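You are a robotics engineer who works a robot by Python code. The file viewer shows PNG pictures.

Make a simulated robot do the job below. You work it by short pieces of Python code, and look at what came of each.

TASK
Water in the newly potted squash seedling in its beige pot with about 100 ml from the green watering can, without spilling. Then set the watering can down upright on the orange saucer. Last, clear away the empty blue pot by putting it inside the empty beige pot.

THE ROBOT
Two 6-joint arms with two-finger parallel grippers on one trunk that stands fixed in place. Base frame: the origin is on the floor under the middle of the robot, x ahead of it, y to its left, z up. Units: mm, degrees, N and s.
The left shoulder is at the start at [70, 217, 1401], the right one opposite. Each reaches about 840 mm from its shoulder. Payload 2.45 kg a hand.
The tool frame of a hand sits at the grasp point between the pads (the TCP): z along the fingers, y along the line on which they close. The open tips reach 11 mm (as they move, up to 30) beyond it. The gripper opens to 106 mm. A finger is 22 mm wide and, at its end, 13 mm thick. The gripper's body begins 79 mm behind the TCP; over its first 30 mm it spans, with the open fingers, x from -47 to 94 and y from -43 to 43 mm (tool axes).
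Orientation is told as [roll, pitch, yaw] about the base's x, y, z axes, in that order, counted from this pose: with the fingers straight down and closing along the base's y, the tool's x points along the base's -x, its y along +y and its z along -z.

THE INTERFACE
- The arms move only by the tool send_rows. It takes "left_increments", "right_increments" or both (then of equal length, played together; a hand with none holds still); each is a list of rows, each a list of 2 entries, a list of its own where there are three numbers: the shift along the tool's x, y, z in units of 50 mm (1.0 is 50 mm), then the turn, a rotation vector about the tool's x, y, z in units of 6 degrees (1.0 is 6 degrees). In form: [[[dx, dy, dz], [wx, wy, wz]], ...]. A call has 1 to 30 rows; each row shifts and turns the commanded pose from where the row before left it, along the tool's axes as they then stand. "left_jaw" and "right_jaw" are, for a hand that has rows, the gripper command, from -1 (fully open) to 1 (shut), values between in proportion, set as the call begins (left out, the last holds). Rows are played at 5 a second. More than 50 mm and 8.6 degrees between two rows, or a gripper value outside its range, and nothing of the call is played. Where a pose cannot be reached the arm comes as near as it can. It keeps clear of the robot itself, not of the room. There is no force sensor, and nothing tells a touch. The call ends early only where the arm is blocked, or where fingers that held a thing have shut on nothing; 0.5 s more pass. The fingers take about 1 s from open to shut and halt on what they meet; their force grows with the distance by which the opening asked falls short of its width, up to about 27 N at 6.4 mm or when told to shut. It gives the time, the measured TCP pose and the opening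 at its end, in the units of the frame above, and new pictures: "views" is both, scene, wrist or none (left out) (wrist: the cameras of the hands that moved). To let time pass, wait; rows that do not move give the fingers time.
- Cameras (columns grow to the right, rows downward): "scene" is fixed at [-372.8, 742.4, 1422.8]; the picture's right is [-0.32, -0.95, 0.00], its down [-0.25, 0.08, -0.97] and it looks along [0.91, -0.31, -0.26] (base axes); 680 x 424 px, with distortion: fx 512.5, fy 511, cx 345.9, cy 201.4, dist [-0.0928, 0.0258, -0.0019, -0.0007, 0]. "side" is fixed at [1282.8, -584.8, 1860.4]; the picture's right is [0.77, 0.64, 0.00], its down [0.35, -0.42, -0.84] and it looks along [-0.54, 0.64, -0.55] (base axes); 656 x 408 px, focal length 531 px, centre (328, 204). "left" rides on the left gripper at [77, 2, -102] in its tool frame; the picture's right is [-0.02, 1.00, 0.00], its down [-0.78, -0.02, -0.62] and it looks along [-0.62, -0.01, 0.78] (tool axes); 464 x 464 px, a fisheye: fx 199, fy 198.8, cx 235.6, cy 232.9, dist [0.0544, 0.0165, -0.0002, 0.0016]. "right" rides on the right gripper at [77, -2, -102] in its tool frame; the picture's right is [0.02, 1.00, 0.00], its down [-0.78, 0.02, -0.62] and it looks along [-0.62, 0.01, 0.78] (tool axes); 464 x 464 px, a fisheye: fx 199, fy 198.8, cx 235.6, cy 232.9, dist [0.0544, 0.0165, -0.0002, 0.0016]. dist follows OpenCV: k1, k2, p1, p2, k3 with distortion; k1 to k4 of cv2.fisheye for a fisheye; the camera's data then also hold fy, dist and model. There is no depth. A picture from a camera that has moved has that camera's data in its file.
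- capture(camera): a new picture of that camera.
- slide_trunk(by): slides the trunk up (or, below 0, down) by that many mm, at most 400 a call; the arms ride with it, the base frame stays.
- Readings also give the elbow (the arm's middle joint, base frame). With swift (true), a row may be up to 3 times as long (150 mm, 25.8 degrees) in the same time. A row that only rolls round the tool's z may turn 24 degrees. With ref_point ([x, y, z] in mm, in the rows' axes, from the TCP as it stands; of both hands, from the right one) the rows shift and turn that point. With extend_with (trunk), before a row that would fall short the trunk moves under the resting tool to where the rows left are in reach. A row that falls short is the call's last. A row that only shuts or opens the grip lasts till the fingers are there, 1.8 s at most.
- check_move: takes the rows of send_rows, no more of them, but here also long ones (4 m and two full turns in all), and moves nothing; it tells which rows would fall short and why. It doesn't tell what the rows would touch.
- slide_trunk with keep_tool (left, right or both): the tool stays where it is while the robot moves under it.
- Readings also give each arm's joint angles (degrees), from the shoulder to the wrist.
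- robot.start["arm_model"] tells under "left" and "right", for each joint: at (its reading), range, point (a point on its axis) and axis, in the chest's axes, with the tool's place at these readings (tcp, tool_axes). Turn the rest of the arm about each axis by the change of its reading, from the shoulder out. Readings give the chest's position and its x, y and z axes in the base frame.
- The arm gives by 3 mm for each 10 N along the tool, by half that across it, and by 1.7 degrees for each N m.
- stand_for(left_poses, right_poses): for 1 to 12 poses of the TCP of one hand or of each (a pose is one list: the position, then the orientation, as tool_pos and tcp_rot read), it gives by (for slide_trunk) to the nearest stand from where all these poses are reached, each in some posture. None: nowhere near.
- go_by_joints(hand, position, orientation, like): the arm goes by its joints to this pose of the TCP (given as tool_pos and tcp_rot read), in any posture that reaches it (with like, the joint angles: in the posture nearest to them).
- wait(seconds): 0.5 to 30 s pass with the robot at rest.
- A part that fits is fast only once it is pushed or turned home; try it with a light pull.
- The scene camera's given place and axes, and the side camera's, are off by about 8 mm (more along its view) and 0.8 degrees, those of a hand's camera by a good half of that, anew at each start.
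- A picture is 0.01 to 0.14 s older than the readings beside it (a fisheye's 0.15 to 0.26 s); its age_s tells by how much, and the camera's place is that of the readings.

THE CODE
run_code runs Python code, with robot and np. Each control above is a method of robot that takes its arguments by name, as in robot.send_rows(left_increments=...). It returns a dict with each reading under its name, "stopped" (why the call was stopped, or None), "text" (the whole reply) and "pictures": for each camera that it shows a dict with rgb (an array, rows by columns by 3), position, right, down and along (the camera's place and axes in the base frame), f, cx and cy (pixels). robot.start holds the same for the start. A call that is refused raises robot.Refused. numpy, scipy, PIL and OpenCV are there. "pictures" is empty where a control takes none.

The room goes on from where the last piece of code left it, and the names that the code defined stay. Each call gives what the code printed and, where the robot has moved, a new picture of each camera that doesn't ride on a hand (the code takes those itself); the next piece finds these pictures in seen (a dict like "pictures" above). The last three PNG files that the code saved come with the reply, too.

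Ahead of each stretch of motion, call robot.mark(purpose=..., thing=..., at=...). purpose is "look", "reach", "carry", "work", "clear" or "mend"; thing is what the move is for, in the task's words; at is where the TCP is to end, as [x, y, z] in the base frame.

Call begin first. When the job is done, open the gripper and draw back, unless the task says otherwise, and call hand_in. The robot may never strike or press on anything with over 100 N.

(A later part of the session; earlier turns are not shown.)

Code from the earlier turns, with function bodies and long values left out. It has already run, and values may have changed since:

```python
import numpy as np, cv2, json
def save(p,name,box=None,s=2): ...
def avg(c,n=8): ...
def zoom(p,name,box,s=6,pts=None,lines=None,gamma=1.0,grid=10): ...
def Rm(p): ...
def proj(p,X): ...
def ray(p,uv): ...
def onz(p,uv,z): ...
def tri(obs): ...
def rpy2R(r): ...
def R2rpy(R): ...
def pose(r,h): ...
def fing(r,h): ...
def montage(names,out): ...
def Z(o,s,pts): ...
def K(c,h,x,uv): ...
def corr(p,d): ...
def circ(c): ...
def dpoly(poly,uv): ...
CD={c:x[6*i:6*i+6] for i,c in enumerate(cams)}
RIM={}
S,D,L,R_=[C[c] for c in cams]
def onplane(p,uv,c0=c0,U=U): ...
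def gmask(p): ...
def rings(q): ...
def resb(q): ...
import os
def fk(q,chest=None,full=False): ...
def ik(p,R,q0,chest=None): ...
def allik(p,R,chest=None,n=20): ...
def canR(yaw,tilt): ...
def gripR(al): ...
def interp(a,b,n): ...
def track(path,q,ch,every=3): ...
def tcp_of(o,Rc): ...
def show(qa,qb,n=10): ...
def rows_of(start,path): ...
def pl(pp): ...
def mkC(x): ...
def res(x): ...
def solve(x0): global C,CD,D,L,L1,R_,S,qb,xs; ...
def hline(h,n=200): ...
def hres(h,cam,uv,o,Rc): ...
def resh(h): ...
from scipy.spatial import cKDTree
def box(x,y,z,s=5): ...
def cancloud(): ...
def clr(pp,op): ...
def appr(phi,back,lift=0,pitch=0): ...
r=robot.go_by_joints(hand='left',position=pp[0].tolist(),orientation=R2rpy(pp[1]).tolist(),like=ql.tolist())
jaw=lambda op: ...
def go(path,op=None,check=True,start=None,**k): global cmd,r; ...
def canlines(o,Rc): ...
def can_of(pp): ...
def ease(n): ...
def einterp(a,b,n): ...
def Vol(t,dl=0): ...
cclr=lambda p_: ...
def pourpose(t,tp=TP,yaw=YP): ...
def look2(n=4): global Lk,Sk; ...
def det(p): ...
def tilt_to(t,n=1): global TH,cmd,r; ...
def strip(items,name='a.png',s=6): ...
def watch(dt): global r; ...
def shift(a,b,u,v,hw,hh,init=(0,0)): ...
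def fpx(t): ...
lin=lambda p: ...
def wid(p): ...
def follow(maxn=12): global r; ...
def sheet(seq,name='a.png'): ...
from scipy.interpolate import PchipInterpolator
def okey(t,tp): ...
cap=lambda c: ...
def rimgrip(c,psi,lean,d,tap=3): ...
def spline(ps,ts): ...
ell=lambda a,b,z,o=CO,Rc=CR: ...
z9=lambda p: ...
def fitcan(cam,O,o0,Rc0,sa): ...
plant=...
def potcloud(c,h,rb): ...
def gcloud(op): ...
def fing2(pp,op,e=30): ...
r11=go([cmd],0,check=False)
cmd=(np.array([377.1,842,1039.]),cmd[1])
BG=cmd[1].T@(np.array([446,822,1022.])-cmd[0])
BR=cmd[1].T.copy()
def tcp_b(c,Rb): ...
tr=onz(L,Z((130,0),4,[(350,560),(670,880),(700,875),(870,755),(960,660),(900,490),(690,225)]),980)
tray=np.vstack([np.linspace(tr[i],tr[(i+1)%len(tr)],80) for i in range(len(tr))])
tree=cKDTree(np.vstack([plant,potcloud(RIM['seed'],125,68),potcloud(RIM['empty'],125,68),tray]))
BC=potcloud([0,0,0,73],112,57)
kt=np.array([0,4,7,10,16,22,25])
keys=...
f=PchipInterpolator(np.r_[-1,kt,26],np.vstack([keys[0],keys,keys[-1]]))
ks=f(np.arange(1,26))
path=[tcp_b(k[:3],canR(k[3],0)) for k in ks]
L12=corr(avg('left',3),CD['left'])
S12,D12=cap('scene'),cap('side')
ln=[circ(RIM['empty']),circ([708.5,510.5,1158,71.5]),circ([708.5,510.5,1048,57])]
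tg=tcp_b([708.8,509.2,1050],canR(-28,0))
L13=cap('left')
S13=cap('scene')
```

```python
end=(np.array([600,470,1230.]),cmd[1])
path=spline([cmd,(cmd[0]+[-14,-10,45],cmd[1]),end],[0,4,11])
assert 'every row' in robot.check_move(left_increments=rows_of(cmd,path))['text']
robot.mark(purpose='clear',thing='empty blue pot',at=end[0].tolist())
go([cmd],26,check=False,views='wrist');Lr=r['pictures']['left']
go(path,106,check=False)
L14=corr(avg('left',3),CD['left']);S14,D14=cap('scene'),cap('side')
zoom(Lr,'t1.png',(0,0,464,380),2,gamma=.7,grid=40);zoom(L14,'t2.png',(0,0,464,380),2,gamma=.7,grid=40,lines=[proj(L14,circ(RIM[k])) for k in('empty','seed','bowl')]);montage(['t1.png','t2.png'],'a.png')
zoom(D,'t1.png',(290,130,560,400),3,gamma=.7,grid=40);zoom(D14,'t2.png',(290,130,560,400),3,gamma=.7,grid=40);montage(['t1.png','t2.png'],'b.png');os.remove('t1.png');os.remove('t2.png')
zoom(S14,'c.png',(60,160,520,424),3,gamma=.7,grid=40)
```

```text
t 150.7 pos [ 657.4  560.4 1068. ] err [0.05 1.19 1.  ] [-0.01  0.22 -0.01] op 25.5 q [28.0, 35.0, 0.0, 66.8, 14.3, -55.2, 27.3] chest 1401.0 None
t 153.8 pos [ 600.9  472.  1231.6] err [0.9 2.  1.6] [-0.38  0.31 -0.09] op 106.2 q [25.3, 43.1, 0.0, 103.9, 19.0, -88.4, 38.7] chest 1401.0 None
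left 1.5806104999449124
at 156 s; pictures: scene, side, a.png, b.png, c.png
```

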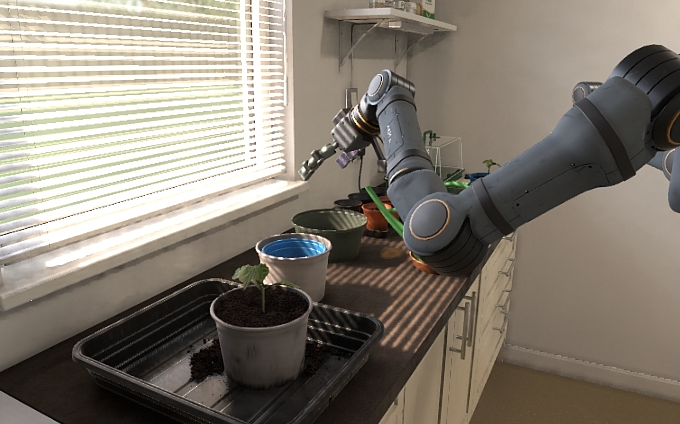

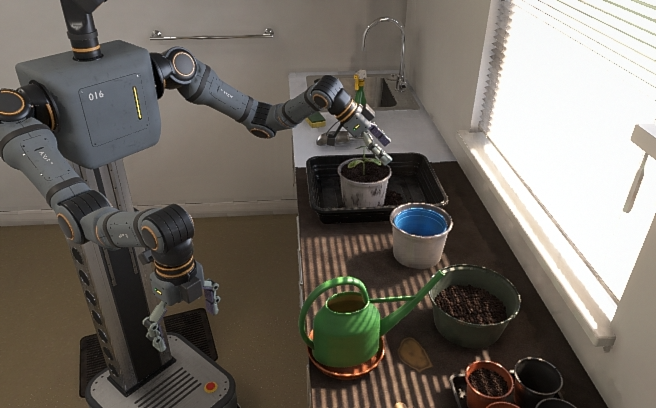

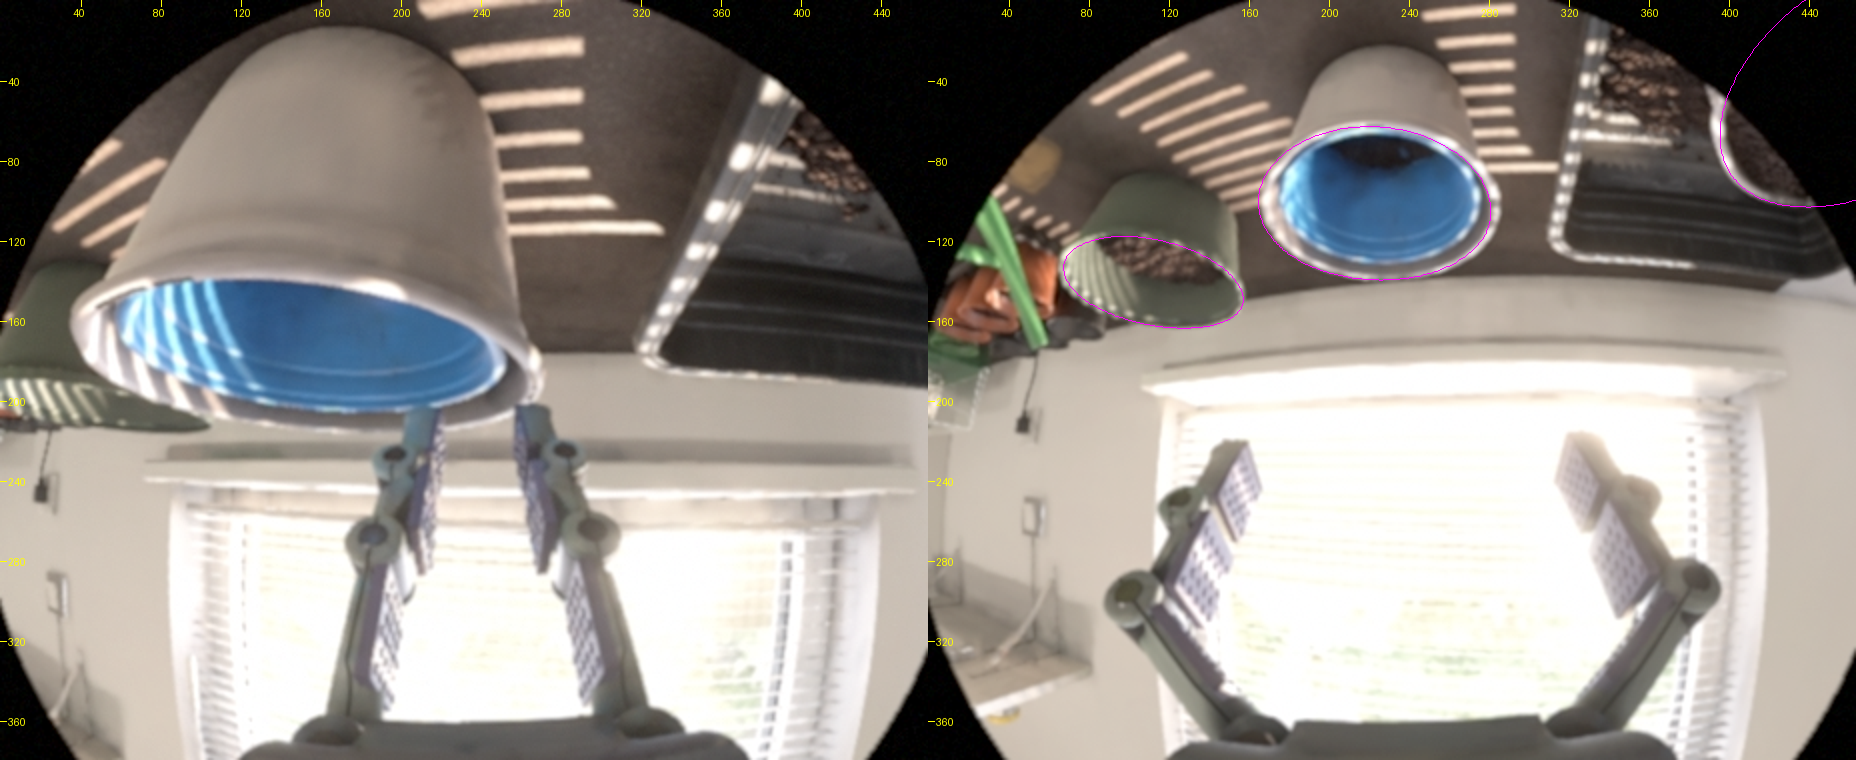

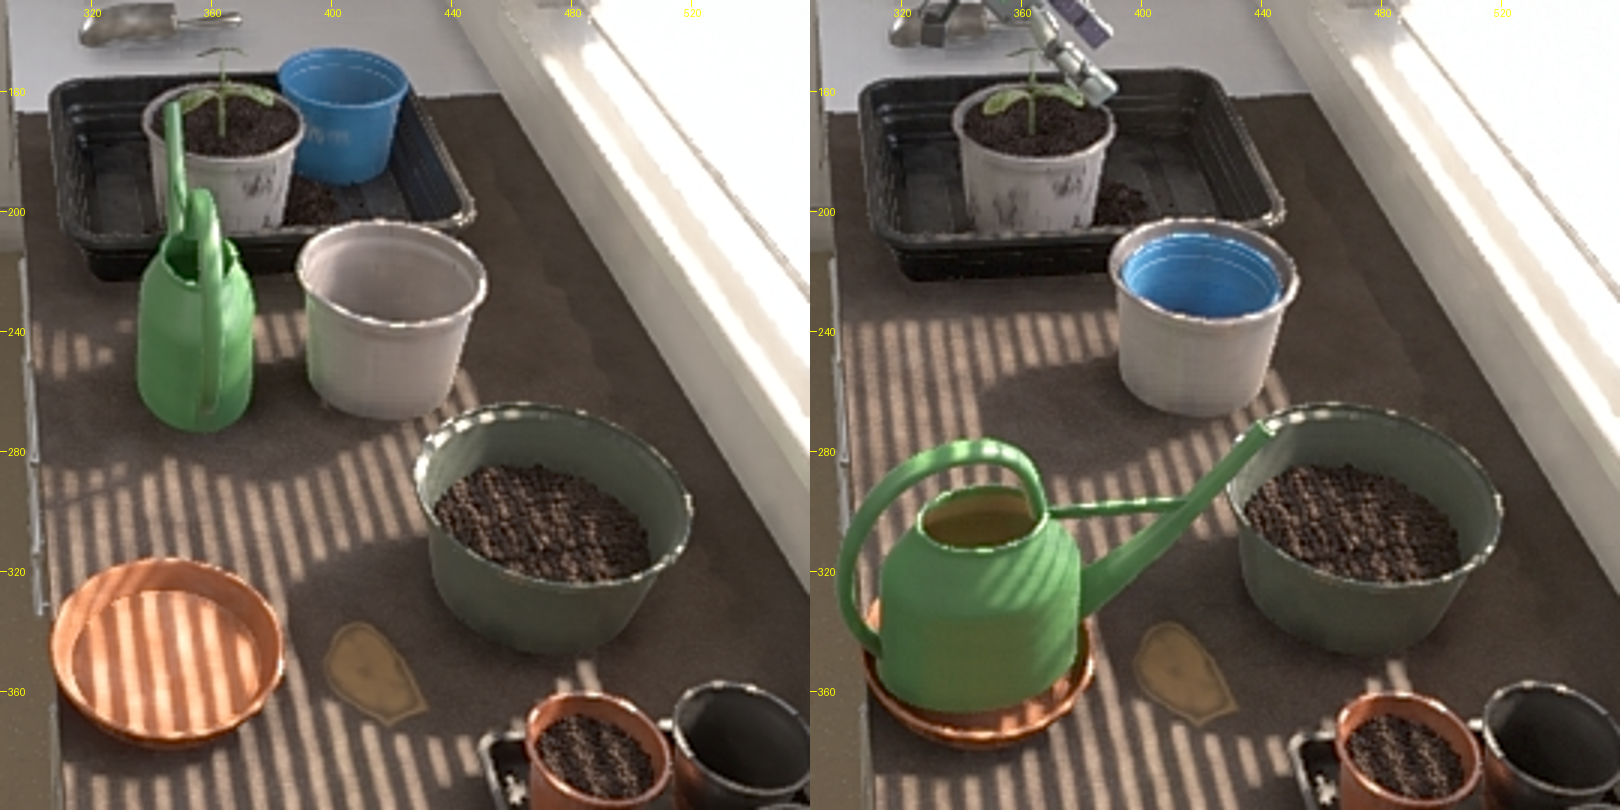

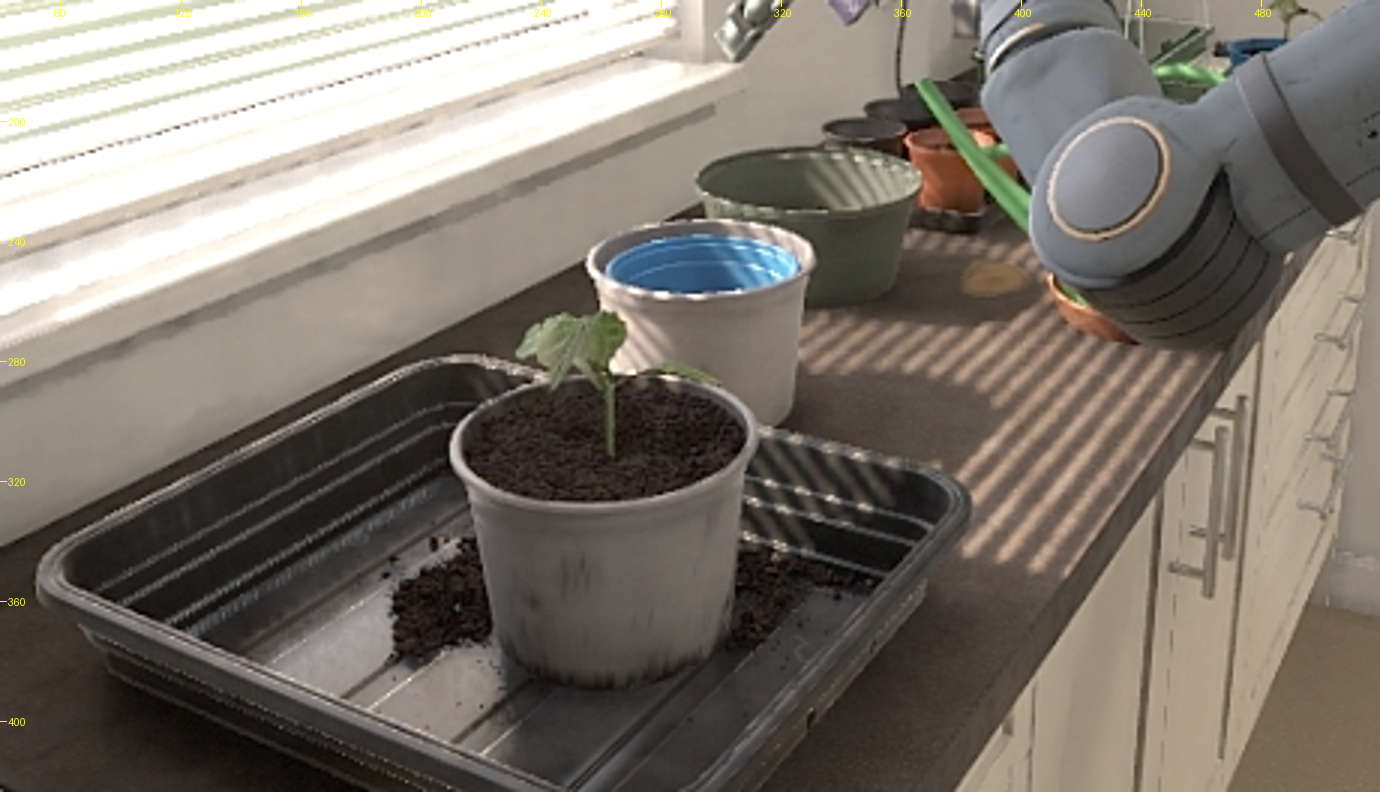

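Request:
hand_in()

```text
Handed in.
```

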